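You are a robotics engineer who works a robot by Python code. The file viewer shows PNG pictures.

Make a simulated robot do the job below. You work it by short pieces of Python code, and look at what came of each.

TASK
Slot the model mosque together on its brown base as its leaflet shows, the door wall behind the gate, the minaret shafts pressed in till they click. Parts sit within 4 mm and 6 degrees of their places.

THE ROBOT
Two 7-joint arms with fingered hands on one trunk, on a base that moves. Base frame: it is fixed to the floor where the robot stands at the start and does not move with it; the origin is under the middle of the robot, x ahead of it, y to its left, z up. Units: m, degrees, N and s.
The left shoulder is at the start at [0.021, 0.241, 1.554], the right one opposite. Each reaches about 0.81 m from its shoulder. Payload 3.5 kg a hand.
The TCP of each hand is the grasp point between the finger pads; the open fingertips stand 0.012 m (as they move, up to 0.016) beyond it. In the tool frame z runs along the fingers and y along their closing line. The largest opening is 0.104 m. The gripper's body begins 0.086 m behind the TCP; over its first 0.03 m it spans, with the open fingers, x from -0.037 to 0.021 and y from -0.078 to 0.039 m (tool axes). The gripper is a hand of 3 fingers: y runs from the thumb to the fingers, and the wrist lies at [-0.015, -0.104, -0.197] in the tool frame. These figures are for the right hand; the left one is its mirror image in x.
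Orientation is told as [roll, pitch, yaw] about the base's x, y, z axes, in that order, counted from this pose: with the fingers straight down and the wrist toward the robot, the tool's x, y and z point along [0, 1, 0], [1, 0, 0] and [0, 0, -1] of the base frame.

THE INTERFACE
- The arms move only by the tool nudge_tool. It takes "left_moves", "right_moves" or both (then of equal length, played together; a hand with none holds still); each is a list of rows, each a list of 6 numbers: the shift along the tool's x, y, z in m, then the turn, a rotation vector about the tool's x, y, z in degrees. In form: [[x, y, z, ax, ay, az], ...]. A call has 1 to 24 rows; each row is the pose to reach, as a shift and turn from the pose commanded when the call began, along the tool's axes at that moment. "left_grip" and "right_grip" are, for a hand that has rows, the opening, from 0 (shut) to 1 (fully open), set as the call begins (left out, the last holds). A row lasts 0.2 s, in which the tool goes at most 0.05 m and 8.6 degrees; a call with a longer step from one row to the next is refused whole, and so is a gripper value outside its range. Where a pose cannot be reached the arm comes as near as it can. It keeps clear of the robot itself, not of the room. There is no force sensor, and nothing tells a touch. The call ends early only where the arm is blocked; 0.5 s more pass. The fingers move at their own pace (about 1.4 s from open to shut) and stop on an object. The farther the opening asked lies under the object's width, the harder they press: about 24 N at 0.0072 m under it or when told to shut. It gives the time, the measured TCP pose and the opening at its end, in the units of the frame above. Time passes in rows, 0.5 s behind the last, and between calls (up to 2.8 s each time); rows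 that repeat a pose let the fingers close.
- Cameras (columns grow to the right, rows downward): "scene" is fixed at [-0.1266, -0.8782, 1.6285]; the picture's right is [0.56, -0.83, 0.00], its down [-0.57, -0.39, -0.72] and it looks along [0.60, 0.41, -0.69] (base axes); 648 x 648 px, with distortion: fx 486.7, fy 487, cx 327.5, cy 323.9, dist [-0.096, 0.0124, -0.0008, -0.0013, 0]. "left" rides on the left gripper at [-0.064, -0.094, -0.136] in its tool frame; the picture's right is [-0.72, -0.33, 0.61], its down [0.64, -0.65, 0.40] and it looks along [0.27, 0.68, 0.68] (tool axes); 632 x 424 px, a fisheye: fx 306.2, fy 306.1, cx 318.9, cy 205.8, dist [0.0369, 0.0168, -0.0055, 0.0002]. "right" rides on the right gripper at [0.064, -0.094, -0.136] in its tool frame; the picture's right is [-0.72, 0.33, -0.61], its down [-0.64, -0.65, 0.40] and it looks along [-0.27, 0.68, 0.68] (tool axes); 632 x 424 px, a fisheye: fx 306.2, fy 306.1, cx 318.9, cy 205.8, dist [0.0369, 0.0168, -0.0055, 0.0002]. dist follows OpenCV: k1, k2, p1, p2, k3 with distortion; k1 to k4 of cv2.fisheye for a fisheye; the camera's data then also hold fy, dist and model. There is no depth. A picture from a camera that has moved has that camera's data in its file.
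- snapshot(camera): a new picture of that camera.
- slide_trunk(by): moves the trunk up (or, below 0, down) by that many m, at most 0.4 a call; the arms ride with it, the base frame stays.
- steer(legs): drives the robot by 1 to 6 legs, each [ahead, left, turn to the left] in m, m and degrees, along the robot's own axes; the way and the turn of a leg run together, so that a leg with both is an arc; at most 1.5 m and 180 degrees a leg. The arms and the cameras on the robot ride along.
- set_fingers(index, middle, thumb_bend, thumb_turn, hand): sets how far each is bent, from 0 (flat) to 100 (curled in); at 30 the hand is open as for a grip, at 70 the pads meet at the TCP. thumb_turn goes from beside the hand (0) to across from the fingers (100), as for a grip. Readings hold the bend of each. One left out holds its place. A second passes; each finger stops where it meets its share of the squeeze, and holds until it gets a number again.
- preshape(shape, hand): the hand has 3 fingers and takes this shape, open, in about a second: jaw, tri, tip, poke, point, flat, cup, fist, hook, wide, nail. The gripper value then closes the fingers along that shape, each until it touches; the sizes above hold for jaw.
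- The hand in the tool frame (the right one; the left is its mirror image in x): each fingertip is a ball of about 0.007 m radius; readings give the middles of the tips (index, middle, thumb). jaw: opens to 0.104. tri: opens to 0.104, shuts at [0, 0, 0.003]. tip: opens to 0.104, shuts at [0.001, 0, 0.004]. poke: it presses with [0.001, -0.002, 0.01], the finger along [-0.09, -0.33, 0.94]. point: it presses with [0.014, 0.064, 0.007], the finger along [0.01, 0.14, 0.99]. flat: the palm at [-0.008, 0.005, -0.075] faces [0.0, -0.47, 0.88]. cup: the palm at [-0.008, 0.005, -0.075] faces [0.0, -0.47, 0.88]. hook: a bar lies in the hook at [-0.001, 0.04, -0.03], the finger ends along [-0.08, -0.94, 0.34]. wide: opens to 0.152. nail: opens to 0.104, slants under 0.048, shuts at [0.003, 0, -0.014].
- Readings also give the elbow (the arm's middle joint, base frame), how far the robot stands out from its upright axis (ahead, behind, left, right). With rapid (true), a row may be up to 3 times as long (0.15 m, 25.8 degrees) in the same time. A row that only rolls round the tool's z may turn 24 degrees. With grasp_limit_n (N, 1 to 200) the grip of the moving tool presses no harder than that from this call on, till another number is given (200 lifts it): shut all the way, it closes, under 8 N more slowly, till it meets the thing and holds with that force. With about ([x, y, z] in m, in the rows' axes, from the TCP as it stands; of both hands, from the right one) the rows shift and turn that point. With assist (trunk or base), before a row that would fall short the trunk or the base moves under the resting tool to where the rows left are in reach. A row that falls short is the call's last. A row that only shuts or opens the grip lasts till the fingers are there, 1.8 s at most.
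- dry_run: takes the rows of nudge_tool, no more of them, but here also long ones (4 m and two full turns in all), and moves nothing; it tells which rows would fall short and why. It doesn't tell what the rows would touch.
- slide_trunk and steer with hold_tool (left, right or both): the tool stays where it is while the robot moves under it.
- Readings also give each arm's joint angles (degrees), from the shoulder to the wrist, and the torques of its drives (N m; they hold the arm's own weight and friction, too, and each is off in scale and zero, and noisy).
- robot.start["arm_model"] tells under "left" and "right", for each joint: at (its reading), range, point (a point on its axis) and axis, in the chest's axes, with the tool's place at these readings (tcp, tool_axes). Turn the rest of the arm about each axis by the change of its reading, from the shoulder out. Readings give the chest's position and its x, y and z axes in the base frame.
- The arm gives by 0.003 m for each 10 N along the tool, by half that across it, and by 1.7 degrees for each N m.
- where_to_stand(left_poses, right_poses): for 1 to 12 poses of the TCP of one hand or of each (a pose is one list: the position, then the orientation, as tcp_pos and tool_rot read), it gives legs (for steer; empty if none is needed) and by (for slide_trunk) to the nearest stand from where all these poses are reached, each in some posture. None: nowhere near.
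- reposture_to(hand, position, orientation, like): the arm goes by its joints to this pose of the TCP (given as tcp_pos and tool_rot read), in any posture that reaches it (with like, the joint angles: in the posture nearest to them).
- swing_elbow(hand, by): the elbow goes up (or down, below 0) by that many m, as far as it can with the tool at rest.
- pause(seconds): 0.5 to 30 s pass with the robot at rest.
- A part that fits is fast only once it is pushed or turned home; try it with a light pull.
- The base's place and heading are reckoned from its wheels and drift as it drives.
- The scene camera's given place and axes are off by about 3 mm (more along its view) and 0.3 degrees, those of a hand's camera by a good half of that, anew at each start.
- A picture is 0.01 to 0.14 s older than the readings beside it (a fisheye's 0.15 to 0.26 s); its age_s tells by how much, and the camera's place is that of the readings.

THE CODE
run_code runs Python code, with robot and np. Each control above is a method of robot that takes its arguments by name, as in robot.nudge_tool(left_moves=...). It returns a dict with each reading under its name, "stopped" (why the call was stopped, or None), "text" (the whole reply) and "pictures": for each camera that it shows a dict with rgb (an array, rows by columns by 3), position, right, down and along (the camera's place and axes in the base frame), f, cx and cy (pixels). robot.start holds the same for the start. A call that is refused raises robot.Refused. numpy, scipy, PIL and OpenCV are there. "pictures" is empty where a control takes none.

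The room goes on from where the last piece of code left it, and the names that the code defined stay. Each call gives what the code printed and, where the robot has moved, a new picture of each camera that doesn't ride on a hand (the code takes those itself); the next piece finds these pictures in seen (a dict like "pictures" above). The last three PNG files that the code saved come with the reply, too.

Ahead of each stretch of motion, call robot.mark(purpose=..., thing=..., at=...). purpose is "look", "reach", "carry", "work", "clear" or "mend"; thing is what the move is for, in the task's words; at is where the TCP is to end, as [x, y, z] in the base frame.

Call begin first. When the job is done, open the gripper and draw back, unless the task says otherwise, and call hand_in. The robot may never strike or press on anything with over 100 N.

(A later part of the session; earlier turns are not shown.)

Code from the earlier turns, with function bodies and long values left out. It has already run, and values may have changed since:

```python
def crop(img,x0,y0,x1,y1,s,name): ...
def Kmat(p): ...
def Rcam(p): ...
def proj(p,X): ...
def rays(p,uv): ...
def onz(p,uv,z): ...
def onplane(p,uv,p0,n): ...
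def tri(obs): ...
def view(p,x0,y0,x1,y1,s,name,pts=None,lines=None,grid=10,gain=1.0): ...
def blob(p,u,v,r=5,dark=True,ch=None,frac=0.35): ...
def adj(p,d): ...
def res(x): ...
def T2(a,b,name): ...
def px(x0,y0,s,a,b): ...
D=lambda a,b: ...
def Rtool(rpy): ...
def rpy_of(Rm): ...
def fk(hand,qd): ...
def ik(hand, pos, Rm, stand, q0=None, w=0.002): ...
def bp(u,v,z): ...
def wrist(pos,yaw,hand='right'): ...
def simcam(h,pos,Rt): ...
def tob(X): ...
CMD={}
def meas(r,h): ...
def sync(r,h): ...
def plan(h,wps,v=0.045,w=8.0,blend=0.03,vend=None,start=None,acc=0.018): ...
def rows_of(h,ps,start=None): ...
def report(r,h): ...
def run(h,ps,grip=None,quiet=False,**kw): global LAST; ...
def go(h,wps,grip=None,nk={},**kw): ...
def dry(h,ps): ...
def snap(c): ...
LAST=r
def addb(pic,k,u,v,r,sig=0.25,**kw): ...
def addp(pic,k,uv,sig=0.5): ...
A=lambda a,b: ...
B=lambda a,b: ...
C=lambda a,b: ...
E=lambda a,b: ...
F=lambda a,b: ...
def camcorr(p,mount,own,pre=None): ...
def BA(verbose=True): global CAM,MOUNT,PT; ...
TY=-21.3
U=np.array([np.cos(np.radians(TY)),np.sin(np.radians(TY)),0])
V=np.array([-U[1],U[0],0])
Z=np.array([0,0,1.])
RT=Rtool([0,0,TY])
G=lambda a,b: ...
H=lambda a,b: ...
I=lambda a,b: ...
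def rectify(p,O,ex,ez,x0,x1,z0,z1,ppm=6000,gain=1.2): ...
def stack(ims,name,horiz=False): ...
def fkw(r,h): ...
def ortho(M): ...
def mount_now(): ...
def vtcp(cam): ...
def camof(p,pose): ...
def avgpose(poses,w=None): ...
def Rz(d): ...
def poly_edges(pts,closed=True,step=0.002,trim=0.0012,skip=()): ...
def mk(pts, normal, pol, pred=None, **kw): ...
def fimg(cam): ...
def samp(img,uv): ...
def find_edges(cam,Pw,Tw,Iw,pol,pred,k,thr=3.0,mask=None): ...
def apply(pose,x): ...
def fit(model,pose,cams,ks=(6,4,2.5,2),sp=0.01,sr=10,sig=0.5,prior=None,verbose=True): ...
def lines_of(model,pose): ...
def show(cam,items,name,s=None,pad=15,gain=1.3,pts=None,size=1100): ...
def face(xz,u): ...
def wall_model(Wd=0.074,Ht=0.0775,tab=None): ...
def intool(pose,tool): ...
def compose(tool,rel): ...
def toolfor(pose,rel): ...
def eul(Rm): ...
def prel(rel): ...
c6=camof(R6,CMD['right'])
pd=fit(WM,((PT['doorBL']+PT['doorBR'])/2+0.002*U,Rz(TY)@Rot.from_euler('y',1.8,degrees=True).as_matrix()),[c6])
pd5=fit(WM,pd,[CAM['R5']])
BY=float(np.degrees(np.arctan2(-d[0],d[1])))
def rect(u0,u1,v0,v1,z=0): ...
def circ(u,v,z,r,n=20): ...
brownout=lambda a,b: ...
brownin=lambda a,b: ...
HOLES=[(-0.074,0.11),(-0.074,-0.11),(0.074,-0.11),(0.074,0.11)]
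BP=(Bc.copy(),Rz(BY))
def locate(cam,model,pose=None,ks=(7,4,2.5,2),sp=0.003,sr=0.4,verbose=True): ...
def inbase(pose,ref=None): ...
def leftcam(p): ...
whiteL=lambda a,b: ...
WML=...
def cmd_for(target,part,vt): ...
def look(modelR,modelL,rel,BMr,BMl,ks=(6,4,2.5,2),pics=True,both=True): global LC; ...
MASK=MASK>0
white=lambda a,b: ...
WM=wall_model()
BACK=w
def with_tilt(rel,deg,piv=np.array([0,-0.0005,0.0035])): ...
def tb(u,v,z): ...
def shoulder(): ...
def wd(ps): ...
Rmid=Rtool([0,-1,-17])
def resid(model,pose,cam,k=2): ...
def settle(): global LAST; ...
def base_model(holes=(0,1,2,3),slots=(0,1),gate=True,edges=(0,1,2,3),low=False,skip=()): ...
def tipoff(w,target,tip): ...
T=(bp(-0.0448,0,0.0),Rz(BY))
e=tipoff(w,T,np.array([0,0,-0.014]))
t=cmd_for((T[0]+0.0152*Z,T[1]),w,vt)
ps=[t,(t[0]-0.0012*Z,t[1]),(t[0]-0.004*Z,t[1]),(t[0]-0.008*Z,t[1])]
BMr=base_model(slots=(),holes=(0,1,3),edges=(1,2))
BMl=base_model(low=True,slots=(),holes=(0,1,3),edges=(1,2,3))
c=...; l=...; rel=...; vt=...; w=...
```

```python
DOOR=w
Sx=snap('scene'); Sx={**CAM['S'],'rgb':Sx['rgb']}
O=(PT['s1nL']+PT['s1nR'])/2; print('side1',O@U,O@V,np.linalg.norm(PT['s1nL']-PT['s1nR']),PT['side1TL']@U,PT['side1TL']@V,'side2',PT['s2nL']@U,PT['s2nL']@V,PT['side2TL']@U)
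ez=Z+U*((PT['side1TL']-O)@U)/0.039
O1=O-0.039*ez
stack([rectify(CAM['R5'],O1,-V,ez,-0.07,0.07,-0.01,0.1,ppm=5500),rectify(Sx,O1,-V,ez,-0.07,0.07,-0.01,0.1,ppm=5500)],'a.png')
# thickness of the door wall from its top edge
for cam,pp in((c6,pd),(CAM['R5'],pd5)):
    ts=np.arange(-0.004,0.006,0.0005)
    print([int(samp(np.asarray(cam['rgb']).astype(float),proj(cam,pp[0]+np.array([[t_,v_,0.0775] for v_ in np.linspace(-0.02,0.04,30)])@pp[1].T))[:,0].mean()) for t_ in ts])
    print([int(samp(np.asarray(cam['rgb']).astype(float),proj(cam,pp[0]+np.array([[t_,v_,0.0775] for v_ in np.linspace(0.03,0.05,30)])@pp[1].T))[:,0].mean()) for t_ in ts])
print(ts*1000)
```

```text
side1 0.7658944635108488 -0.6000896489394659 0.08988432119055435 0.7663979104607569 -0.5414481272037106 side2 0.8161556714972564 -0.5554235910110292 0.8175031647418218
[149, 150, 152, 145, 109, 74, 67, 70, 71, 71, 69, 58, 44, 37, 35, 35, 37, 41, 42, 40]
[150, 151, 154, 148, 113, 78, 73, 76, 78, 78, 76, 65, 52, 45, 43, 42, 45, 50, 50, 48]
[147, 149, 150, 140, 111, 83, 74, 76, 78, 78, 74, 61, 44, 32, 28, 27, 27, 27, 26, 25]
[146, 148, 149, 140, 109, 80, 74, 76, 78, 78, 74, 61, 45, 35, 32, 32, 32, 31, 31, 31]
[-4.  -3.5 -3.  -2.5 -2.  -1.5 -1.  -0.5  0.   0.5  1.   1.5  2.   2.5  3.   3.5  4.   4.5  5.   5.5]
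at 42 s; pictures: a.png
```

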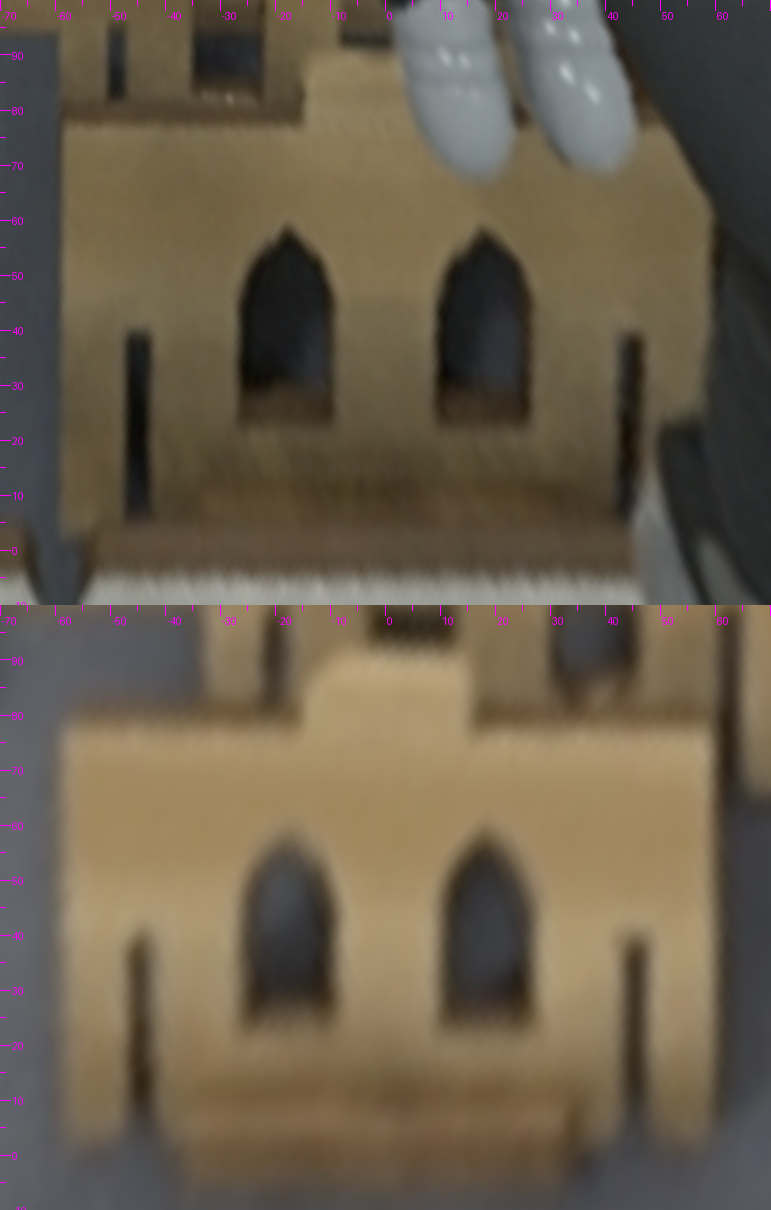

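```python
TH=0.0035
def wall_model(Wd=0.0737,Ht=0.0772,n=0.0598):
    o=[(-Wd,0),(Wd,0),(Wd,Ht),(n+0.004,Ht),(n+0.0023,Ht-0.004),(n+0.0023,0.0383),(n-0.0023,0.0383),(n-0.0023,Ht-0.004),(n-0.004,Ht),(-n+0.004,Ht),(-n+0.0023,Ht-0.004),(-n+0.0023,0.0383),(-n-0.0023,0.0383),(-n-0.0023,Ht-0.004),(-n-0.004,Ht),(-Wd,Ht)]
    return [mk(face(o,-TH/2),(-1,0,0),1,white)]
WM=wall_model()
WML=[mk(face([(-0.0737,0.0772),(-0.0737,0),(0.0737,0),(0.0737,0.02)],-TH/2),(-1,0,0),1,white,closed=False),mk(face([(-0.0575,0.07),(-0.0575,0.0383),(-0.0621,0.0383),(-0.0621,0.07)],-TH/2),(-1,0,0),1,white,closed=False)]
DOOR=fit([WM,WML],DOOR,[c,l],ks=(3,2)); BACK=fit([WM,WML],BACK,[c,l],ks=(3,2),sp=0.002,sr=1); print(inbase(DOOR),inbase(BACK))
tan=lambda a,b:(a[:,0]>a[:,2]*1.3)&(a[:,1]>a[:,2]*1.2)&(a[:,1]>0.74*a[:,0])
YEL=(0.5,0.5,-0.6)
def side_model(sgn=-1,Wd=0.059,Ht=0.0772,n=0.0448):
    o=[(-0.015,Ht),(-Wd,Ht),(-Wd,0),(-n-0.004,0),(-n-0.00225,0.004),(-n-0.00225,0.039),(-n+0.00225,0.039),(-n+0.00225,0.004),(-n+0.004,0),(n-0.004,0),(n-0.00225,0.004),(n-0.00225,0.039),(n+0.00225,0.039),(n+0.00225,0.004),(n+0.004,0),(Wd,0),(Wd,Ht),(0.015,Ht)]
    f=(lambda q:face(q,-TH/2)) if sgn<0 else (lambda q:face([(-x,z) for x,z in q],TH/2))
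    M=[mk(f(o),(sgn,0,0),YEL,tan,closed=False)]
    for x in(-0.018,0.018): M.append(mk(f([(x+0.0085,0.043),(x+0.0085,0.0225),(x-0.0085,0.0225),(x-0.0085,0.043)]),(sgn,0,0),YEL,tan,closed=False))
    return M
SM=side_model(); SML=side_model(1)
s1=fit(SM,(tb(0.7675,-0.600,0.8278),Rz(TY)),[CAM['R5'],Sx],ks=(3,2,2),sp=0.003,sr=2); print(s1[0]@U,s1[0]@V,s1[0][2],eul(s1[1]))
gs=s1[0]+s1[1]@np.array([0,0,0.069])+0.001*U
robot.mark(purpose='reach',thing='first side wall',at=[float(x) for x in gs])
p,Rc=CMD['right']
psn=plan('right',[(p+0.02*Z,Rc,0.02),(p+0.075*Z,Rc),(tb(0.71,-0.30,0.99),Rmid),(gs+0.09*Z,RT),(gs+0.03*Z,RT,0.025),(gs,RT,0.012)],blend=0.06)
print(len(psn),wd(psn))
r=run('right',psn); settle()
R10=snap('right'); c10=camof(R10,CMD['right']); c10['mask']=MASK
s10=fit(SM,s1,[c10],ks=(6,4,2,2)); print((s10[0]-s1[0])*1000,eul(s10[1])); prel(intool((s10[0]+s10[1]@[0,0,0.0725],s10[1]),CMD['right']))
view(R10,0,0,632,424,2,'a.png',gain=1.2,grid=20); show(c10,[(SM,s10)],'b.png')
```

```text
fit n [200, 129] mad px [0.13, 0.13] sd mm [0.06 0.07 0.1 ] deg [0.07 0.06 0.04]
  fit n [147, 150] mad px [0.14, 0.13] sd mm [0.16 0.09 0.13] deg [0.1  0.1  0.13]
(array([-44.93,  -0.03,  -0.22]), array([-0.21, -0.62,  1.06])) (array([45.16, -0.26, -0.18]), array([-0.14, -1.36, -0.25]))
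  fit n [212, 294] mad px [0.18, 0.22] sd mm [0.13 0.1  0.22] deg [0.12 0.16 0.11]
0.7683301594543376 -0.5999779157593755 0.8273516843242229 [  0.375   -0.0426 -21.2893]
22 [0.38 0.37 0.34 0.32 0.3  0.29 0.28 0.28 0.29 0.3  0.31 0.33 0.34 0.36 0.39 0.42 0.45 0.48 0.48 0.49 0.5  0.5 ]
t=47.3 right stop=None cmd=[ 0.4986 -0.8389  0.8964] rpy=[  0.    0.  -21.3] err(mm)=[0.5 1.4 1. ] rot err=[0.  0.1 0.2] w=0.0219 q=[69.8, 92.9, -117.5, 72.1, 122.9, -6.0, -11.9] elbow=[0.2257, -0.7117, 1.2933]
t=47.8 right stop=None cmd=[ 0.4986 -0.8389  0.8964] rpy=[  0.    0.  -21.3] err(mm)=[0.5 1.5 1.1] rot err=[0.  0.1 0.2] w=0.0219 q=[69.8, 92.9, -117.4, 72.1, 122.8, -6.0, -11.8] elbow=[0.2257, -0.7117, 1.2933]
  fit n [213] mad px [0.2] sd mm [0.14 0.17 0.4 ] deg [0.11 0.12 0.14]
[-1.4244 -0.5497 -1.0634] [  0.4744   0.9331 -21.5874]
  in hand: pos(mm; u,v,z) [-0.9  -1.18  2.43] rot [ 0.47  0.93 -0.29]
at 48 s; pictures: scene, a.png, b.png
```

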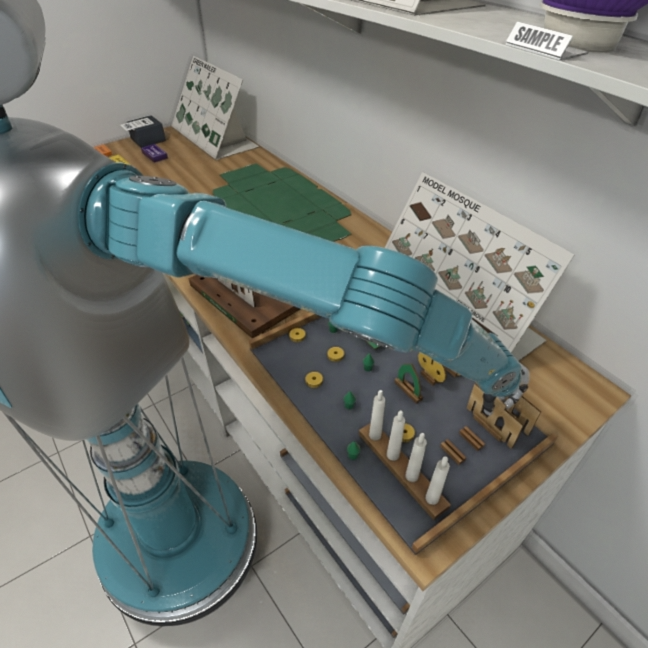

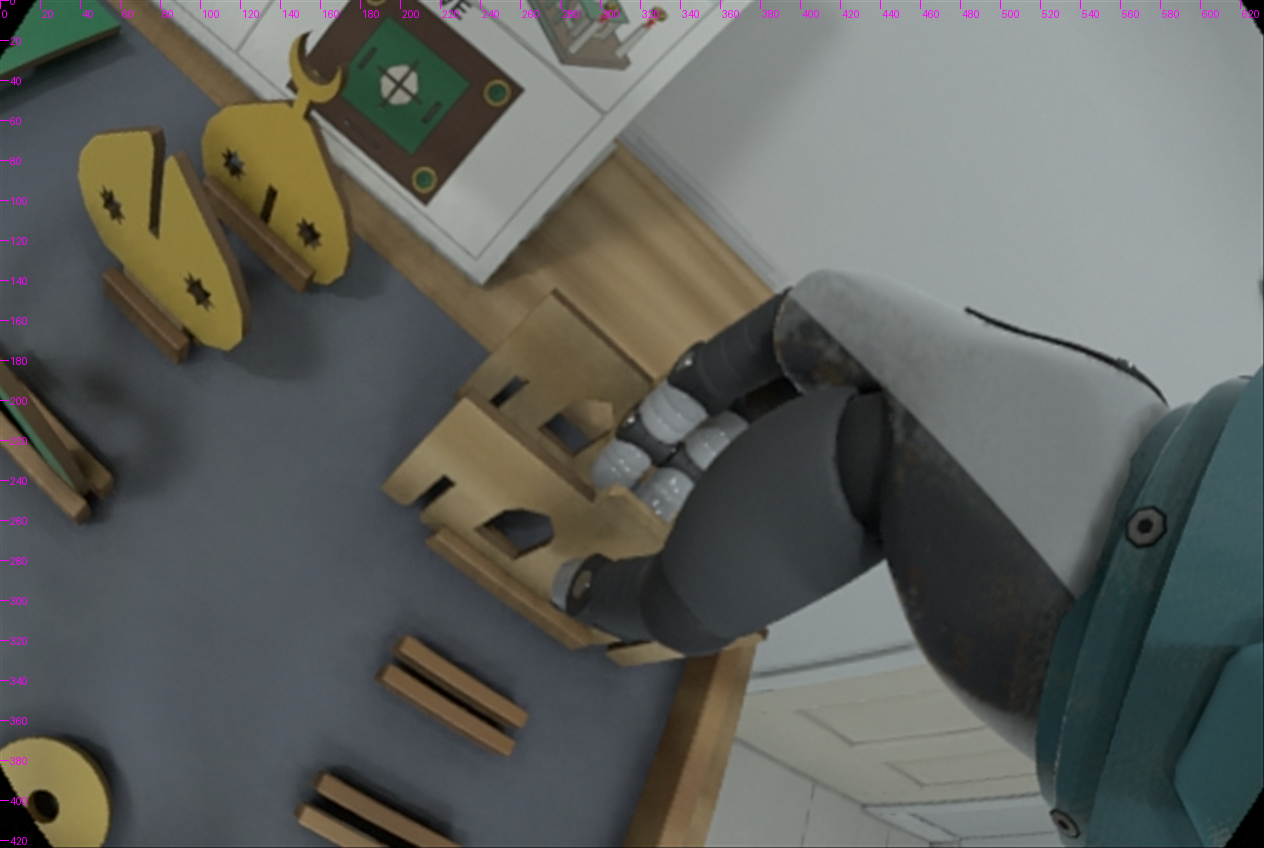

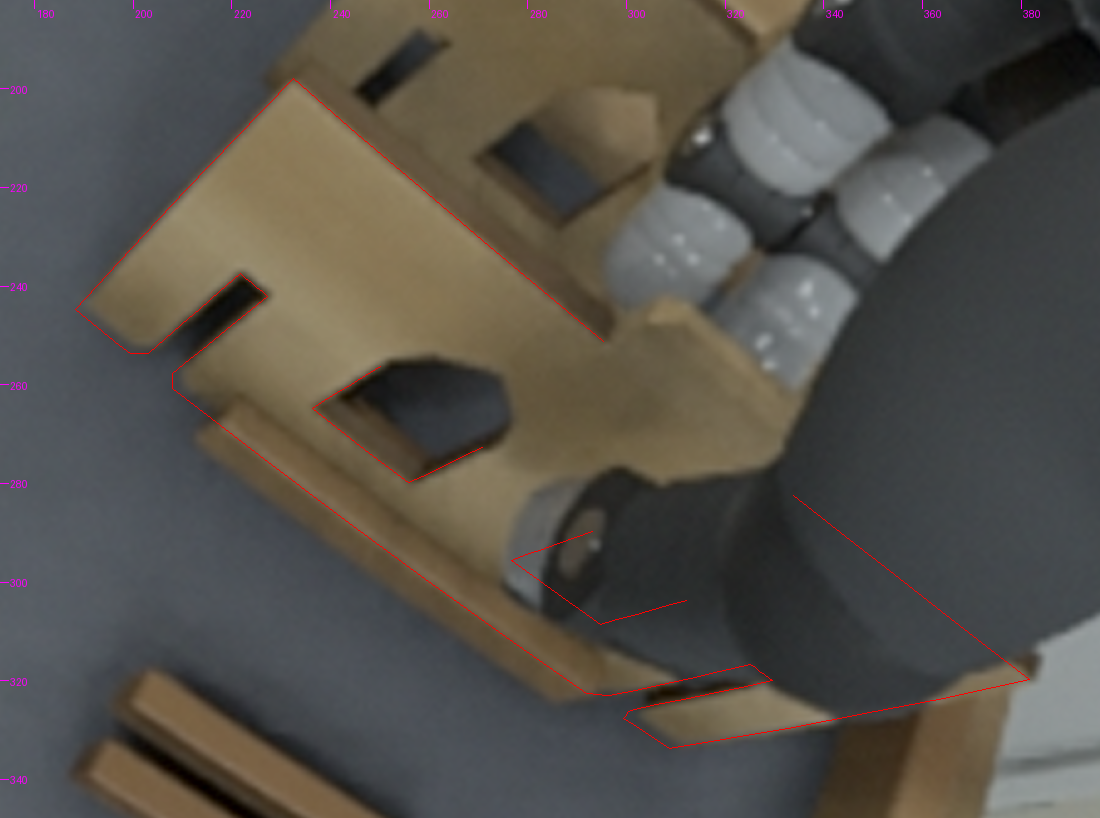

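```python
r=run('right',[CMD['right']],grip=0)
R11=snap('right'); c11=camof(R11,CMD['right']); c11['mask']=MASK
s11=fit(SM,s10,[c11]); rel=intool(s11,CMD['right']); prel(rel)
rel=with_tilt(rel,3.0)
OFF=np.array([-0.0012,0.0005,-0.001])
TS=(bp(0,-0.0599,0),Rz(BY+90))
tp,tR=toolfor((TS[0]+0.094*Z,TS[1]),rel); tp=tp-OFF; print(tp,rpy_of(tR))
p0=CMD['right'][0]
psn=plan('right',[(p0+0.025*Z,RT,0.015),(p0+0.125*Z,RT),(tb(0.70,-0.30,1.03),Rtool([0,0,32])),(np.r_[tp[:2],1.03],tR),(tp,tR,0.012)],blend=0.06)
print(len(psn),wd(psn)); dry('right',psn)
show(c11,[(SM,s11)],'b.png')
```

```text
t=49.3 right stop=None cmd=[ 0.4986 -0.8389  0.8964] rpy=[  0.    0.  -21.3] err(mm)=[0.5 1.4 1. ] rot err=[0.  0.1 0.2] w=0.0005 q=[69.8, 92.9, -117.4, 72.1, 122.7, -6.0, -11.8] elbow=[0.2257, -0.7117, 1.2933]
  fit n [269] mad px [0.18] sd mm [0.1  0.15 0.31] deg [0.1  0.1  0.12]
  in hand: pos(mm; u,v,z) [ -2.19  -0.27 -69.55] rot [0.61 0.48 0.58]
[ 0.5487 -0.2384  1.0097] [-0.6025 -3.006  76.9712]
19 [0.5  0.49 0.48 0.46 0.43 0.41 0.39 0.38 0.36 0.35 0.34 0.34 0.33 0.33 0.34 0.35 0.36 0.37 0.38]
every row is in reach
right fingertips at the last pose, as now bent (base frame): [[0.543, -0.231, 1.005], [0.559, -0.234, 1.005], [0.546, -0.245, 1.005]]
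at 49 s; pictures: scene, b.png
```

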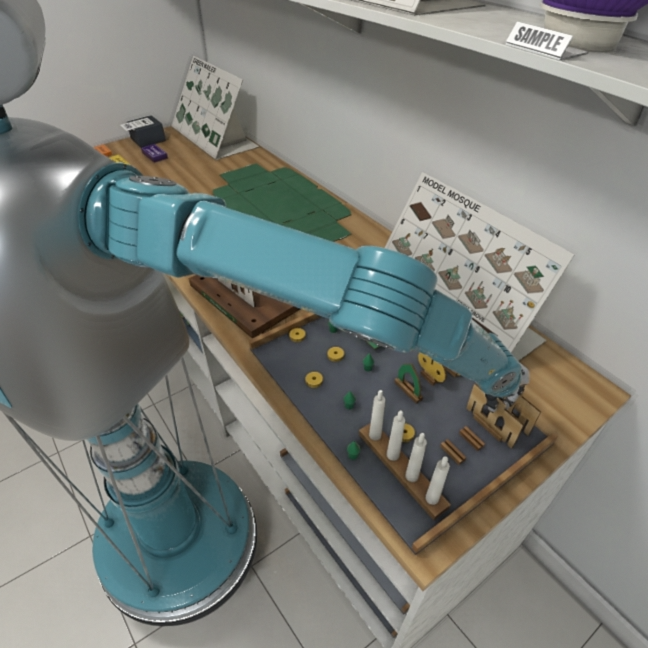

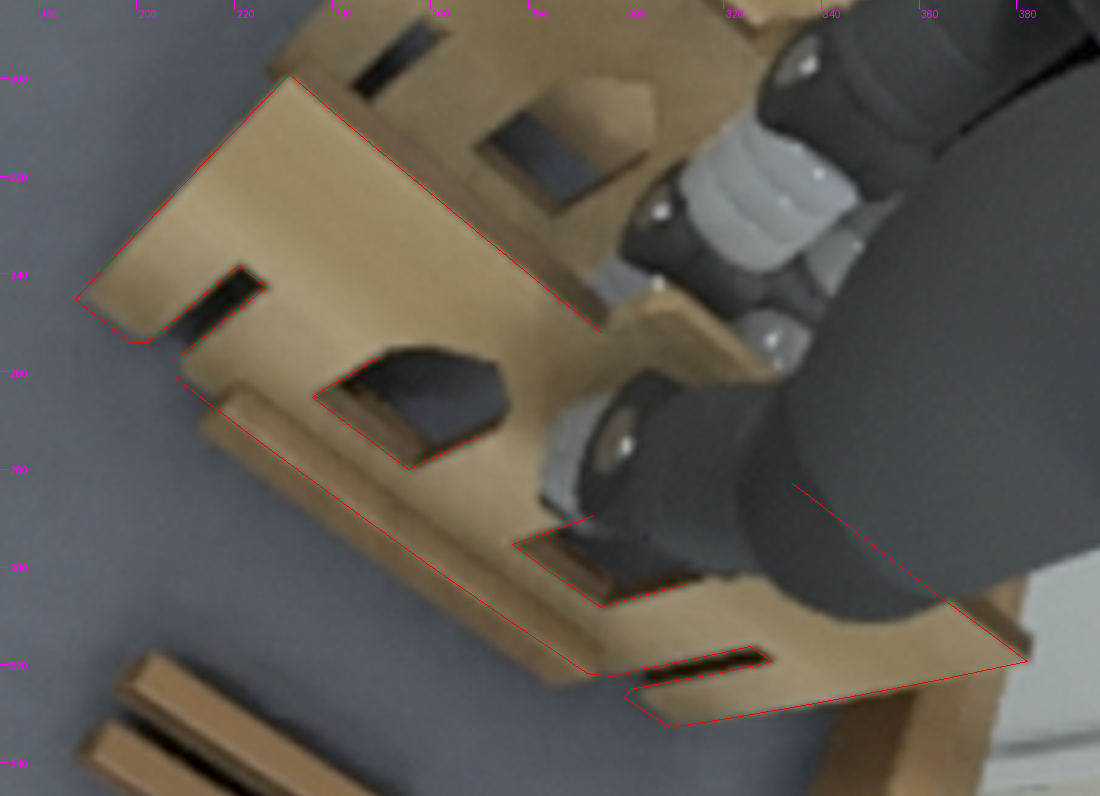

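```python
robot.mark(purpose='carry',thing='first side wall',at=[float(x) for x in tp-0.094*Z])
r=run('right',psn); settle()
Rp=snap('right'); Lp=snap('left')
view(Rp,0,0,632,424,2,'a.png',gain=1.2,grid=20); view(Lp,400,40,632,300,4.5,'b.png',gain=1.2,grid=20)
```

```text
t=53.5 right stop=None cmd=[ 0.5487 -0.2384  1.0097] rpy=[-0.6 -3.  77. ] err(mm)=[-1.9 -0.2 -0.6] rot err=[-0.3  0.3  0.1] w=0.0 q=[74.8, 50.7, -87.5, 111.0, 81.7, -43.9, -11.6] elbow=[0.4094, -0.596, 1.2427]
t=54.0 right stop=None cmd=[ 0.5487 -0.2384  1.0097] rpy=[-0.6 -3.  77. ] err(mm)=[-1.6 -0.1 -0.3] rot err=[-0.2  0.1  0. ] w=0.0 q=[74.8, 50.8, -87.5, 111.0, 81.6, -43.8, -11.5] elbow=[0.4095, -0.6018, 1.2423]
at 54 s; pictures: scene, a.png, b.png
```

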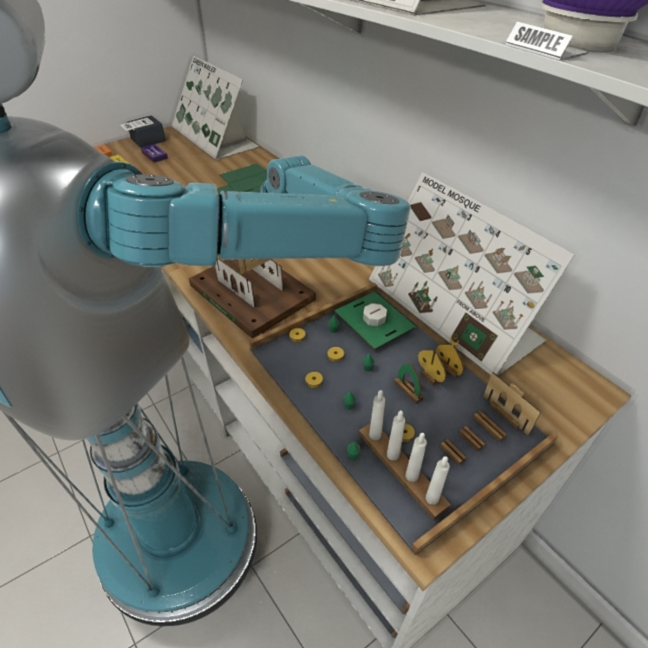

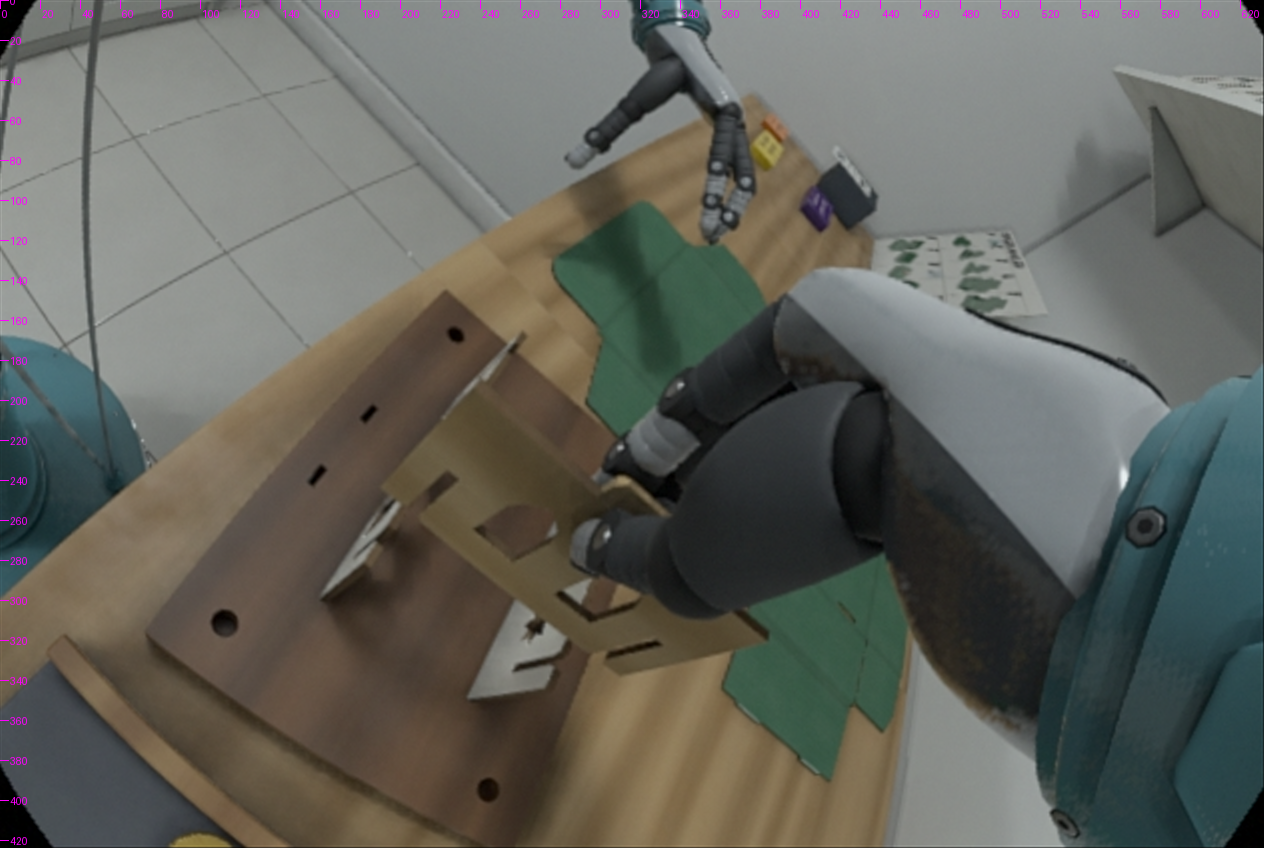

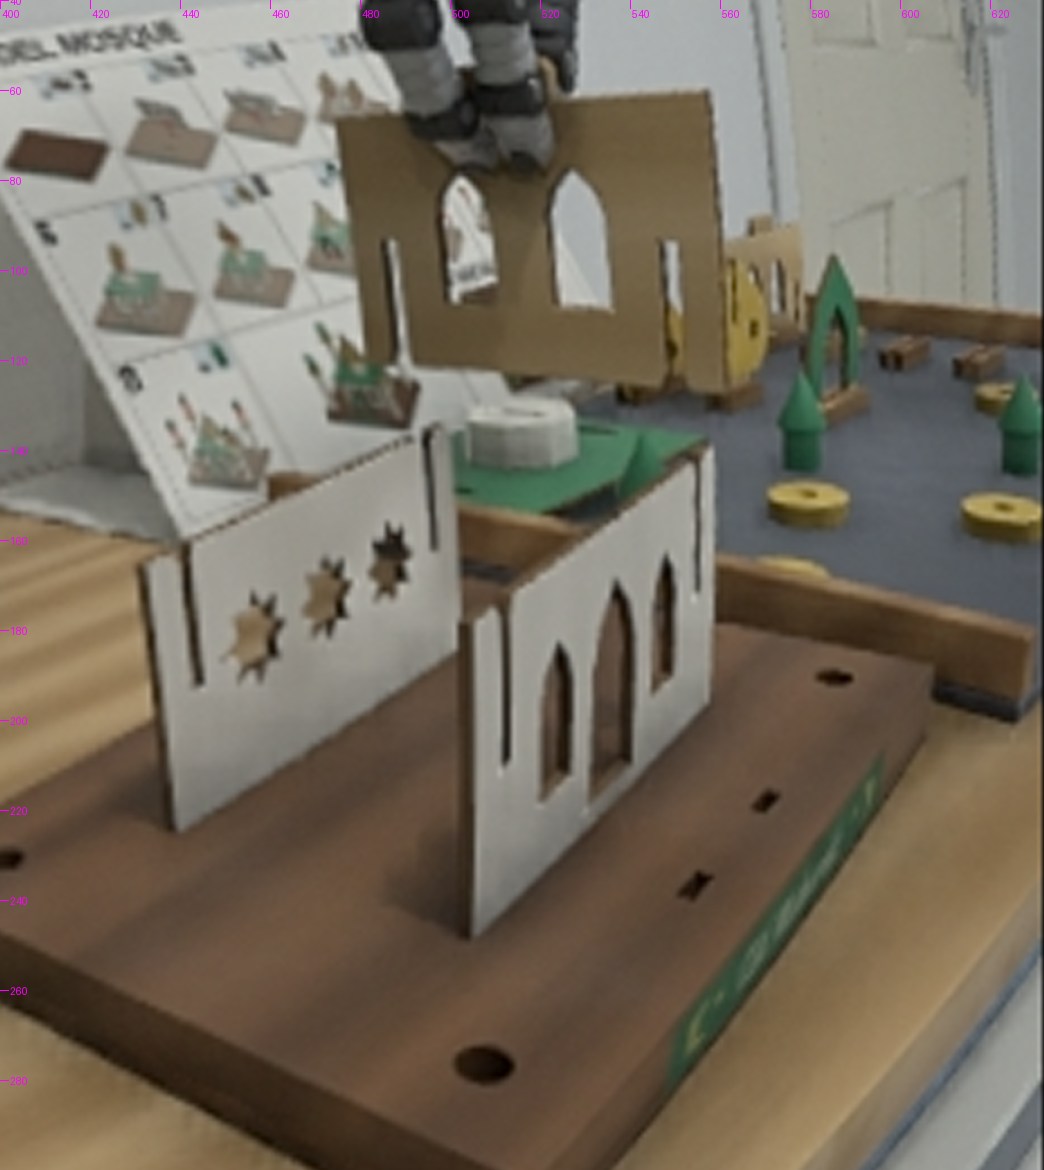

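```python
def side_model(sgn=-1,Wd=0.059,Ht=0.0772,n=0.0448,b=0.0):
    o=[(-0.015,Ht),(-Wd,Ht),(-Wd,b),(-n-0.004,b),(-n-0.00225,0.004),(-n-0.00225,0.039),(-n+0.00225,0.039),(-n+0.00225,0.004),(-n+0.004,b),(n-0.004,b),(n-0.00225,0.004),(n-0.00225,0.039),(n+0.00225,0.039),(n+0.00225,0.004),(n+0.004,b),(Wd,b),(Wd,Ht),(0.015,Ht)]
    f=(lambda q:face(q,-TH/2)) if sgn<0 else (lambda q:face([(-x,z) for x,z in q],TH/2))
    M=[mk(f(o),(sgn,0,0),0,tan,closed=False)]
    for x in(-0.018,0.018): M.append(mk(f([(x+0.0085,0.043),(x+0.0085,0.0225),(x-0.0085,0.0225),(x-0.0085,0.043)]),(sgn,0,0),0,tan,closed=False))
    return M
SM=side_model(); SML=side_model(1)
BMr=base_model(slots=(),holes=(0,1,2),edges=(1,2,3)); BMl=base_model(low=True,slots=(),holes=(0,1,3),edges=(1,2,3))
c,l,vt,w=look(SM,SML,rel,BMr,BMl,ks=(7,4,2,2))
print('side wall vs target',inbase(w,TS))
DOOR=fit([WM,WML],DOOR,[c,l],ks=(2,2),sp=0.001,sr=0.7); BACK=fit([WM,WML],BACK,[c,l],ks=(2,2),sp=0.001,sr=0.7); print(inbase(DOOR),inbase(BACK))
for W_ in(DOOR,BACK): print('notch top',tob(W_[0]+W_[1]@[0,-0.0598,0.0772])*1000,tob(W_[0]+W_[1]@[0,0.0598,0.0772])*1000)
stack([rectify(l,w[0]+TH/2*w[1][:,0],-w[1][:,1],w[1][:,2],-0.07,0.07,-0.01,0.09,ppm=6000),rectify(c,w[0]-TH/2*w[1][:,0],-w[1][:,1],w[1][:,2],-0.07,0.07,-0.01,0.09,ppm=6000)],'c.png')
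```

```text
fit n [177] mad px [0.12] sd mm [0.06 0.12 0.19] deg [0.08 0.17 0.04]
   model seen off by [-1.65 -1.34 -0.13] [0.21 0.16 0.03]
  fit n [170] mad px [0.14] sd mm [0.16 0.39 0.22] deg [0.08 0.06 0.06]
   model seen off by [-0.05 -0.07  0.04] [-0.   -0.01  0.01]
tool err [-0.03  2.44 -0.7 ] [-0.21 -0.16 -0.03]
  fit n [262] mad px [0.24] sd mm [0.11 0.1  0.22] deg [0.09 0.12 0.11]
part (right cam) (array([  1.73, -56.58,  95.98]), array([-1.19, -0.28, 86.69]))
  fit n [260, 260] mad px [0.26, 0.62] sd mm [0.07 0.06 0.09] deg [0.08 0.09 0.07]
part (both) (array([  1.6 , -56.68,  96.01]), array([-1.  , -0.25, 86.85]))
  in hand: pos(mm; u,v,z) [ -3.72  -0.92 -67.79] rot [-0.32  2.63 -2.55]
side wall vs target (array([ 3.22, -1.6 , 96.01]), array([-1.  , -0.25, -3.15]))
  fit n [183, 150] mad px [0.23, 0.08] sd mm [0.08 0.22 0.15] deg [0.14 0.08 0.05]
  fit n [122, 150] mad px [0.16, 0.11] sd mm [0.11 0.2  0.13] deg [0.13 0.11 0.11]
(array([-45.28,   0.22,   0.41]), array([0.11, 0.07, 1.3 ])) (array([44.79, -1.24,  0.1 ]), array([-0.14, -0.36, -0.57]))
notch top [[-43.8315 -59.7161  77.4869]] [[-46.5383  59.853   77.7237]]
notch top [[ 43.7119 -60.8432  77.4378]] [[44.8953 58.7506 77.1512]]
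at 54 s; pictures: a.png, b.png, c.png
```

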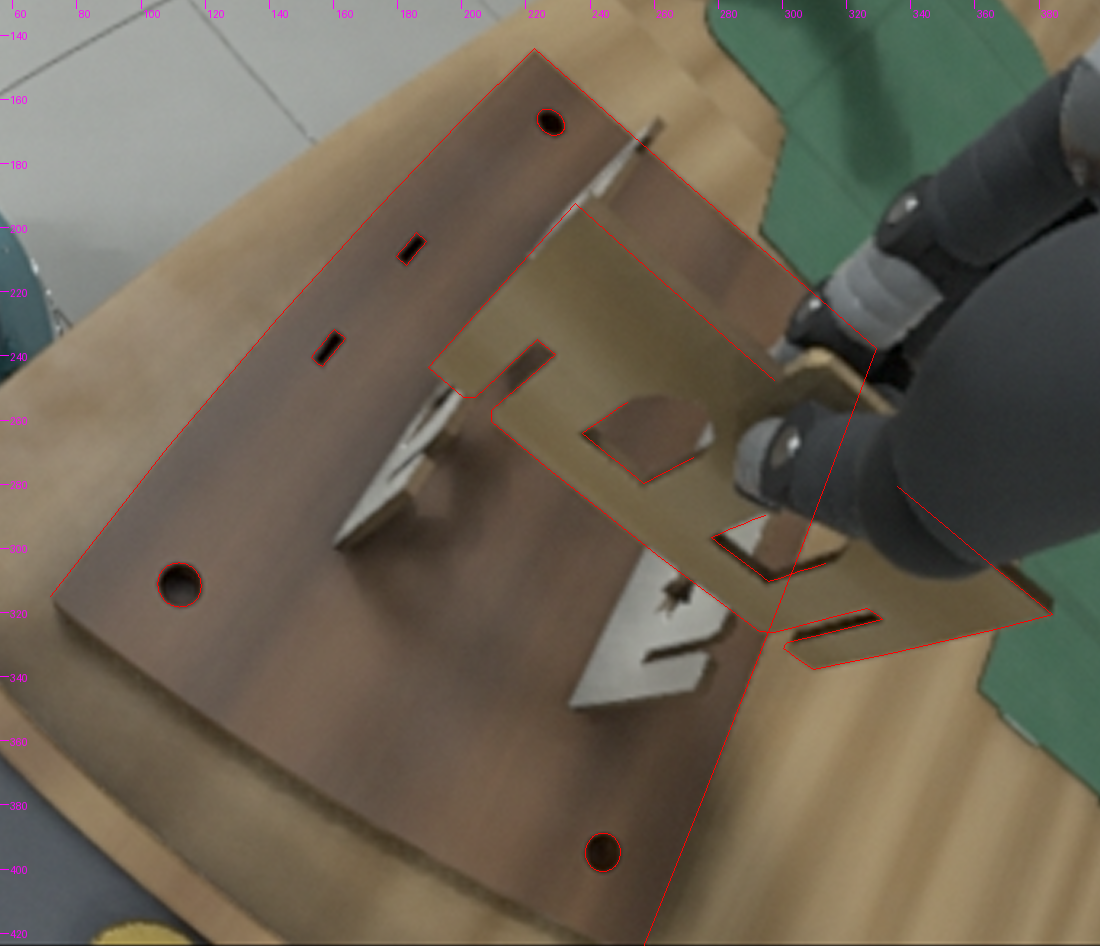

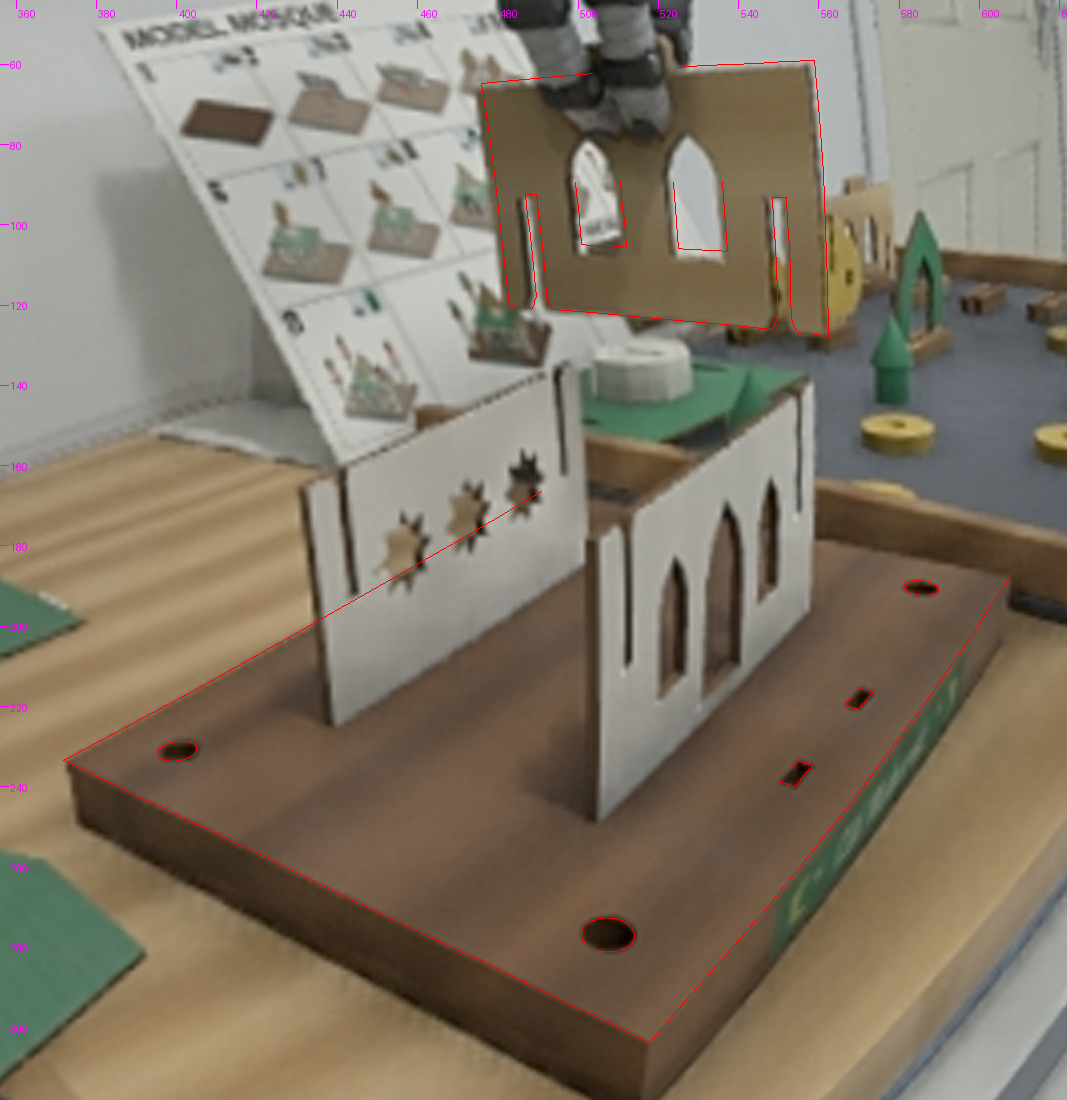

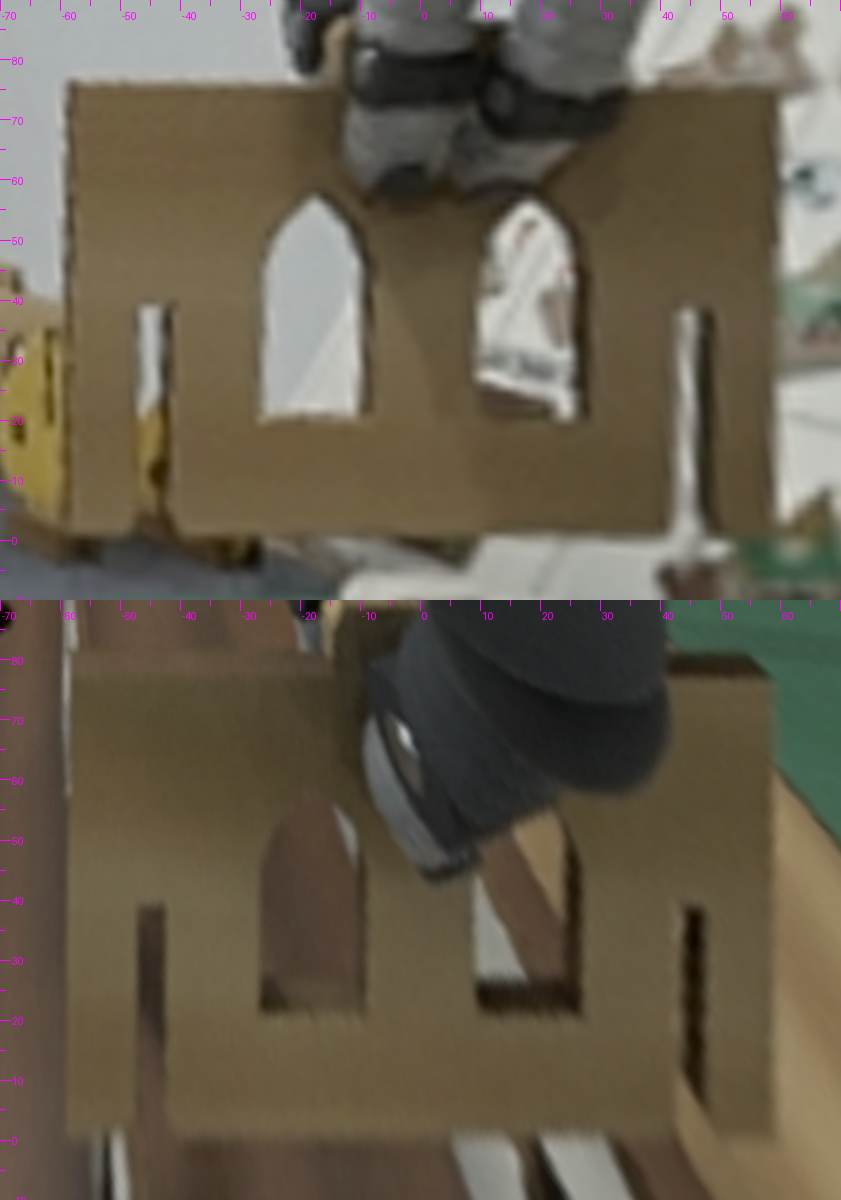

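```python
def side_model(sgn=-1,Wd=0.0588,Ht=0.0768,n=0.0448,b=0.0008):
    o=[(-0.015,Ht),(-Wd,Ht),(-Wd,b),(-n-0.004,b),(-n-0.00225,0.004),(-n-0.00225,0.039),(-n+0.00225,0.039),(-n+0.00225,0.004),(-n+0.004,b),(n-0.004,b),(n-0.00225,0.004),(n-0.00225,0.039),(n+0.00225,0.039),(n+0.00225,0.004),(n+0.004,b),(Wd,b),(Wd,Ht),(0.015,Ht)]
    f=(lambda q:face(q,-TH/2)) if sgn<0 else (lambda q:face([(-x,z) for x,z in q],TH/2))
    M=[mk(f(o),(sgn,0,0),0,tan,closed=False)]
    for x in(-0.018,0.018): M.append(mk(f([(x+0.0085,0.043),(x+0.0085,0.0212),(x-0.0085,0.0212),(x-0.0085,0.043)]),(sgn,0,0),0,tan,closed=False))
    return M
SM=side_model(); SML=side_model(1)
w=fit(SM,w,[c],ks=(3,2,2)); print(inbase(w,TS)); w=fit([SM,SML],w,[c,l],ks=(3,2,2)); print(inbase(w,TS))
OFF=vt[0]-CMD['right'][0]; rel=intool(w,vt)
t=cmd_for((TS[0]+0.081*Z,TS[1]),w,vt)
robot.mark(purpose='work',thing='first side wall into the notches',at=[float(x) for x in t[0]-0.081*Z])
r=go('right',[(t[0]+0.003*Z,t[1],0.006),(t[0]-0.008*Z,t[1],0.004),(t[0]-0.035*Z,t[1],0.01)],v=0.01,w=2.5,vend=0.003,blend=0.002); settle()
c,l,vt,w=look(SM,None,rel,BMr,BMl,ks=(4,2,2))
print('side wall vs target',inbase(w,TS))
```

```text
fit n [270] mad px [0.16] sd mm [0.11 0.09 0.21] deg [0.09 0.12 0.1 ]
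(array([ 2.65, -1.33, 96.65]), array([-0.79,  0.06, -3.05]))
  fit n [265, 255] mad px [0.23, 0.48] sd mm [0.06 0.06 0.07] deg [0.08 0.08 0.06]
(array([ 3.03, -1.46, 95.67]), array([-0.81,  0.23, -3.25]))
t=55.9 right stop=None cmd=[ 0.5474 -0.2416  0.96  ] rpy=[ 0.2 -3.3 80.2] err(mm)=[-1.3 -0.8 -1.2] rot err=[ 0.  -0.1  0.3] w=0.0 q=[68.9, 49.0, -88.5, 104.8, 84.9, -39.5, -23.1] elbow=[0.4069, -0.5936, 1.2172]
t=56.4 right stop=None cmd=[ 0.5474 -0.2416  0.96  ] rpy=[ 0.2 -3.3 80.2] err(mm)=[-1.5 -0.7 -1.2] rot err=[ 0.  -0.1  0.3] w=0.0 q=[68.9, 49.1, -88.5, 104.8, 84.9, -39.5, -23.1] elbow=[0.4069, -0.5936, 1.2172]
  fit n [175] mad px [0.09] sd mm [0.06 0.12 0.14] deg [0.06 0.15 0.04]
   model seen off by [-1.07  0.21  0.18] [ 0.03  0.36 -0.24]
  fit n [170] mad px [0.13] sd mm [0.17 0.39 0.22] deg [0.08 0.06 0.06]
   model seen off by [ 0.06 -0.06 -0.02] [-0.03 -0.02 -0.  ]
tool err [ 0.57  2.23 -0.93] [-0.03 -0.36  0.24]
  fit n [235] mad px [0.17] sd mm [0.15 0.12 0.26] deg [0.09 0.12 0.13]
part (right cam) (array([  0.32, -60.21,  46.58]), array([ 0.27, -0.01, 90.85]))
  in hand: pos(mm; u,v,z) [ -4.35  -0.27 -67.27] rot [ 0.31  3.3  -2.06]
side wall vs target (array([-0.31, -0.32, 46.58]), array([ 0.27, -0.01,  0.85]))
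at 56 s; pictures: scene, a.png, b.png
```

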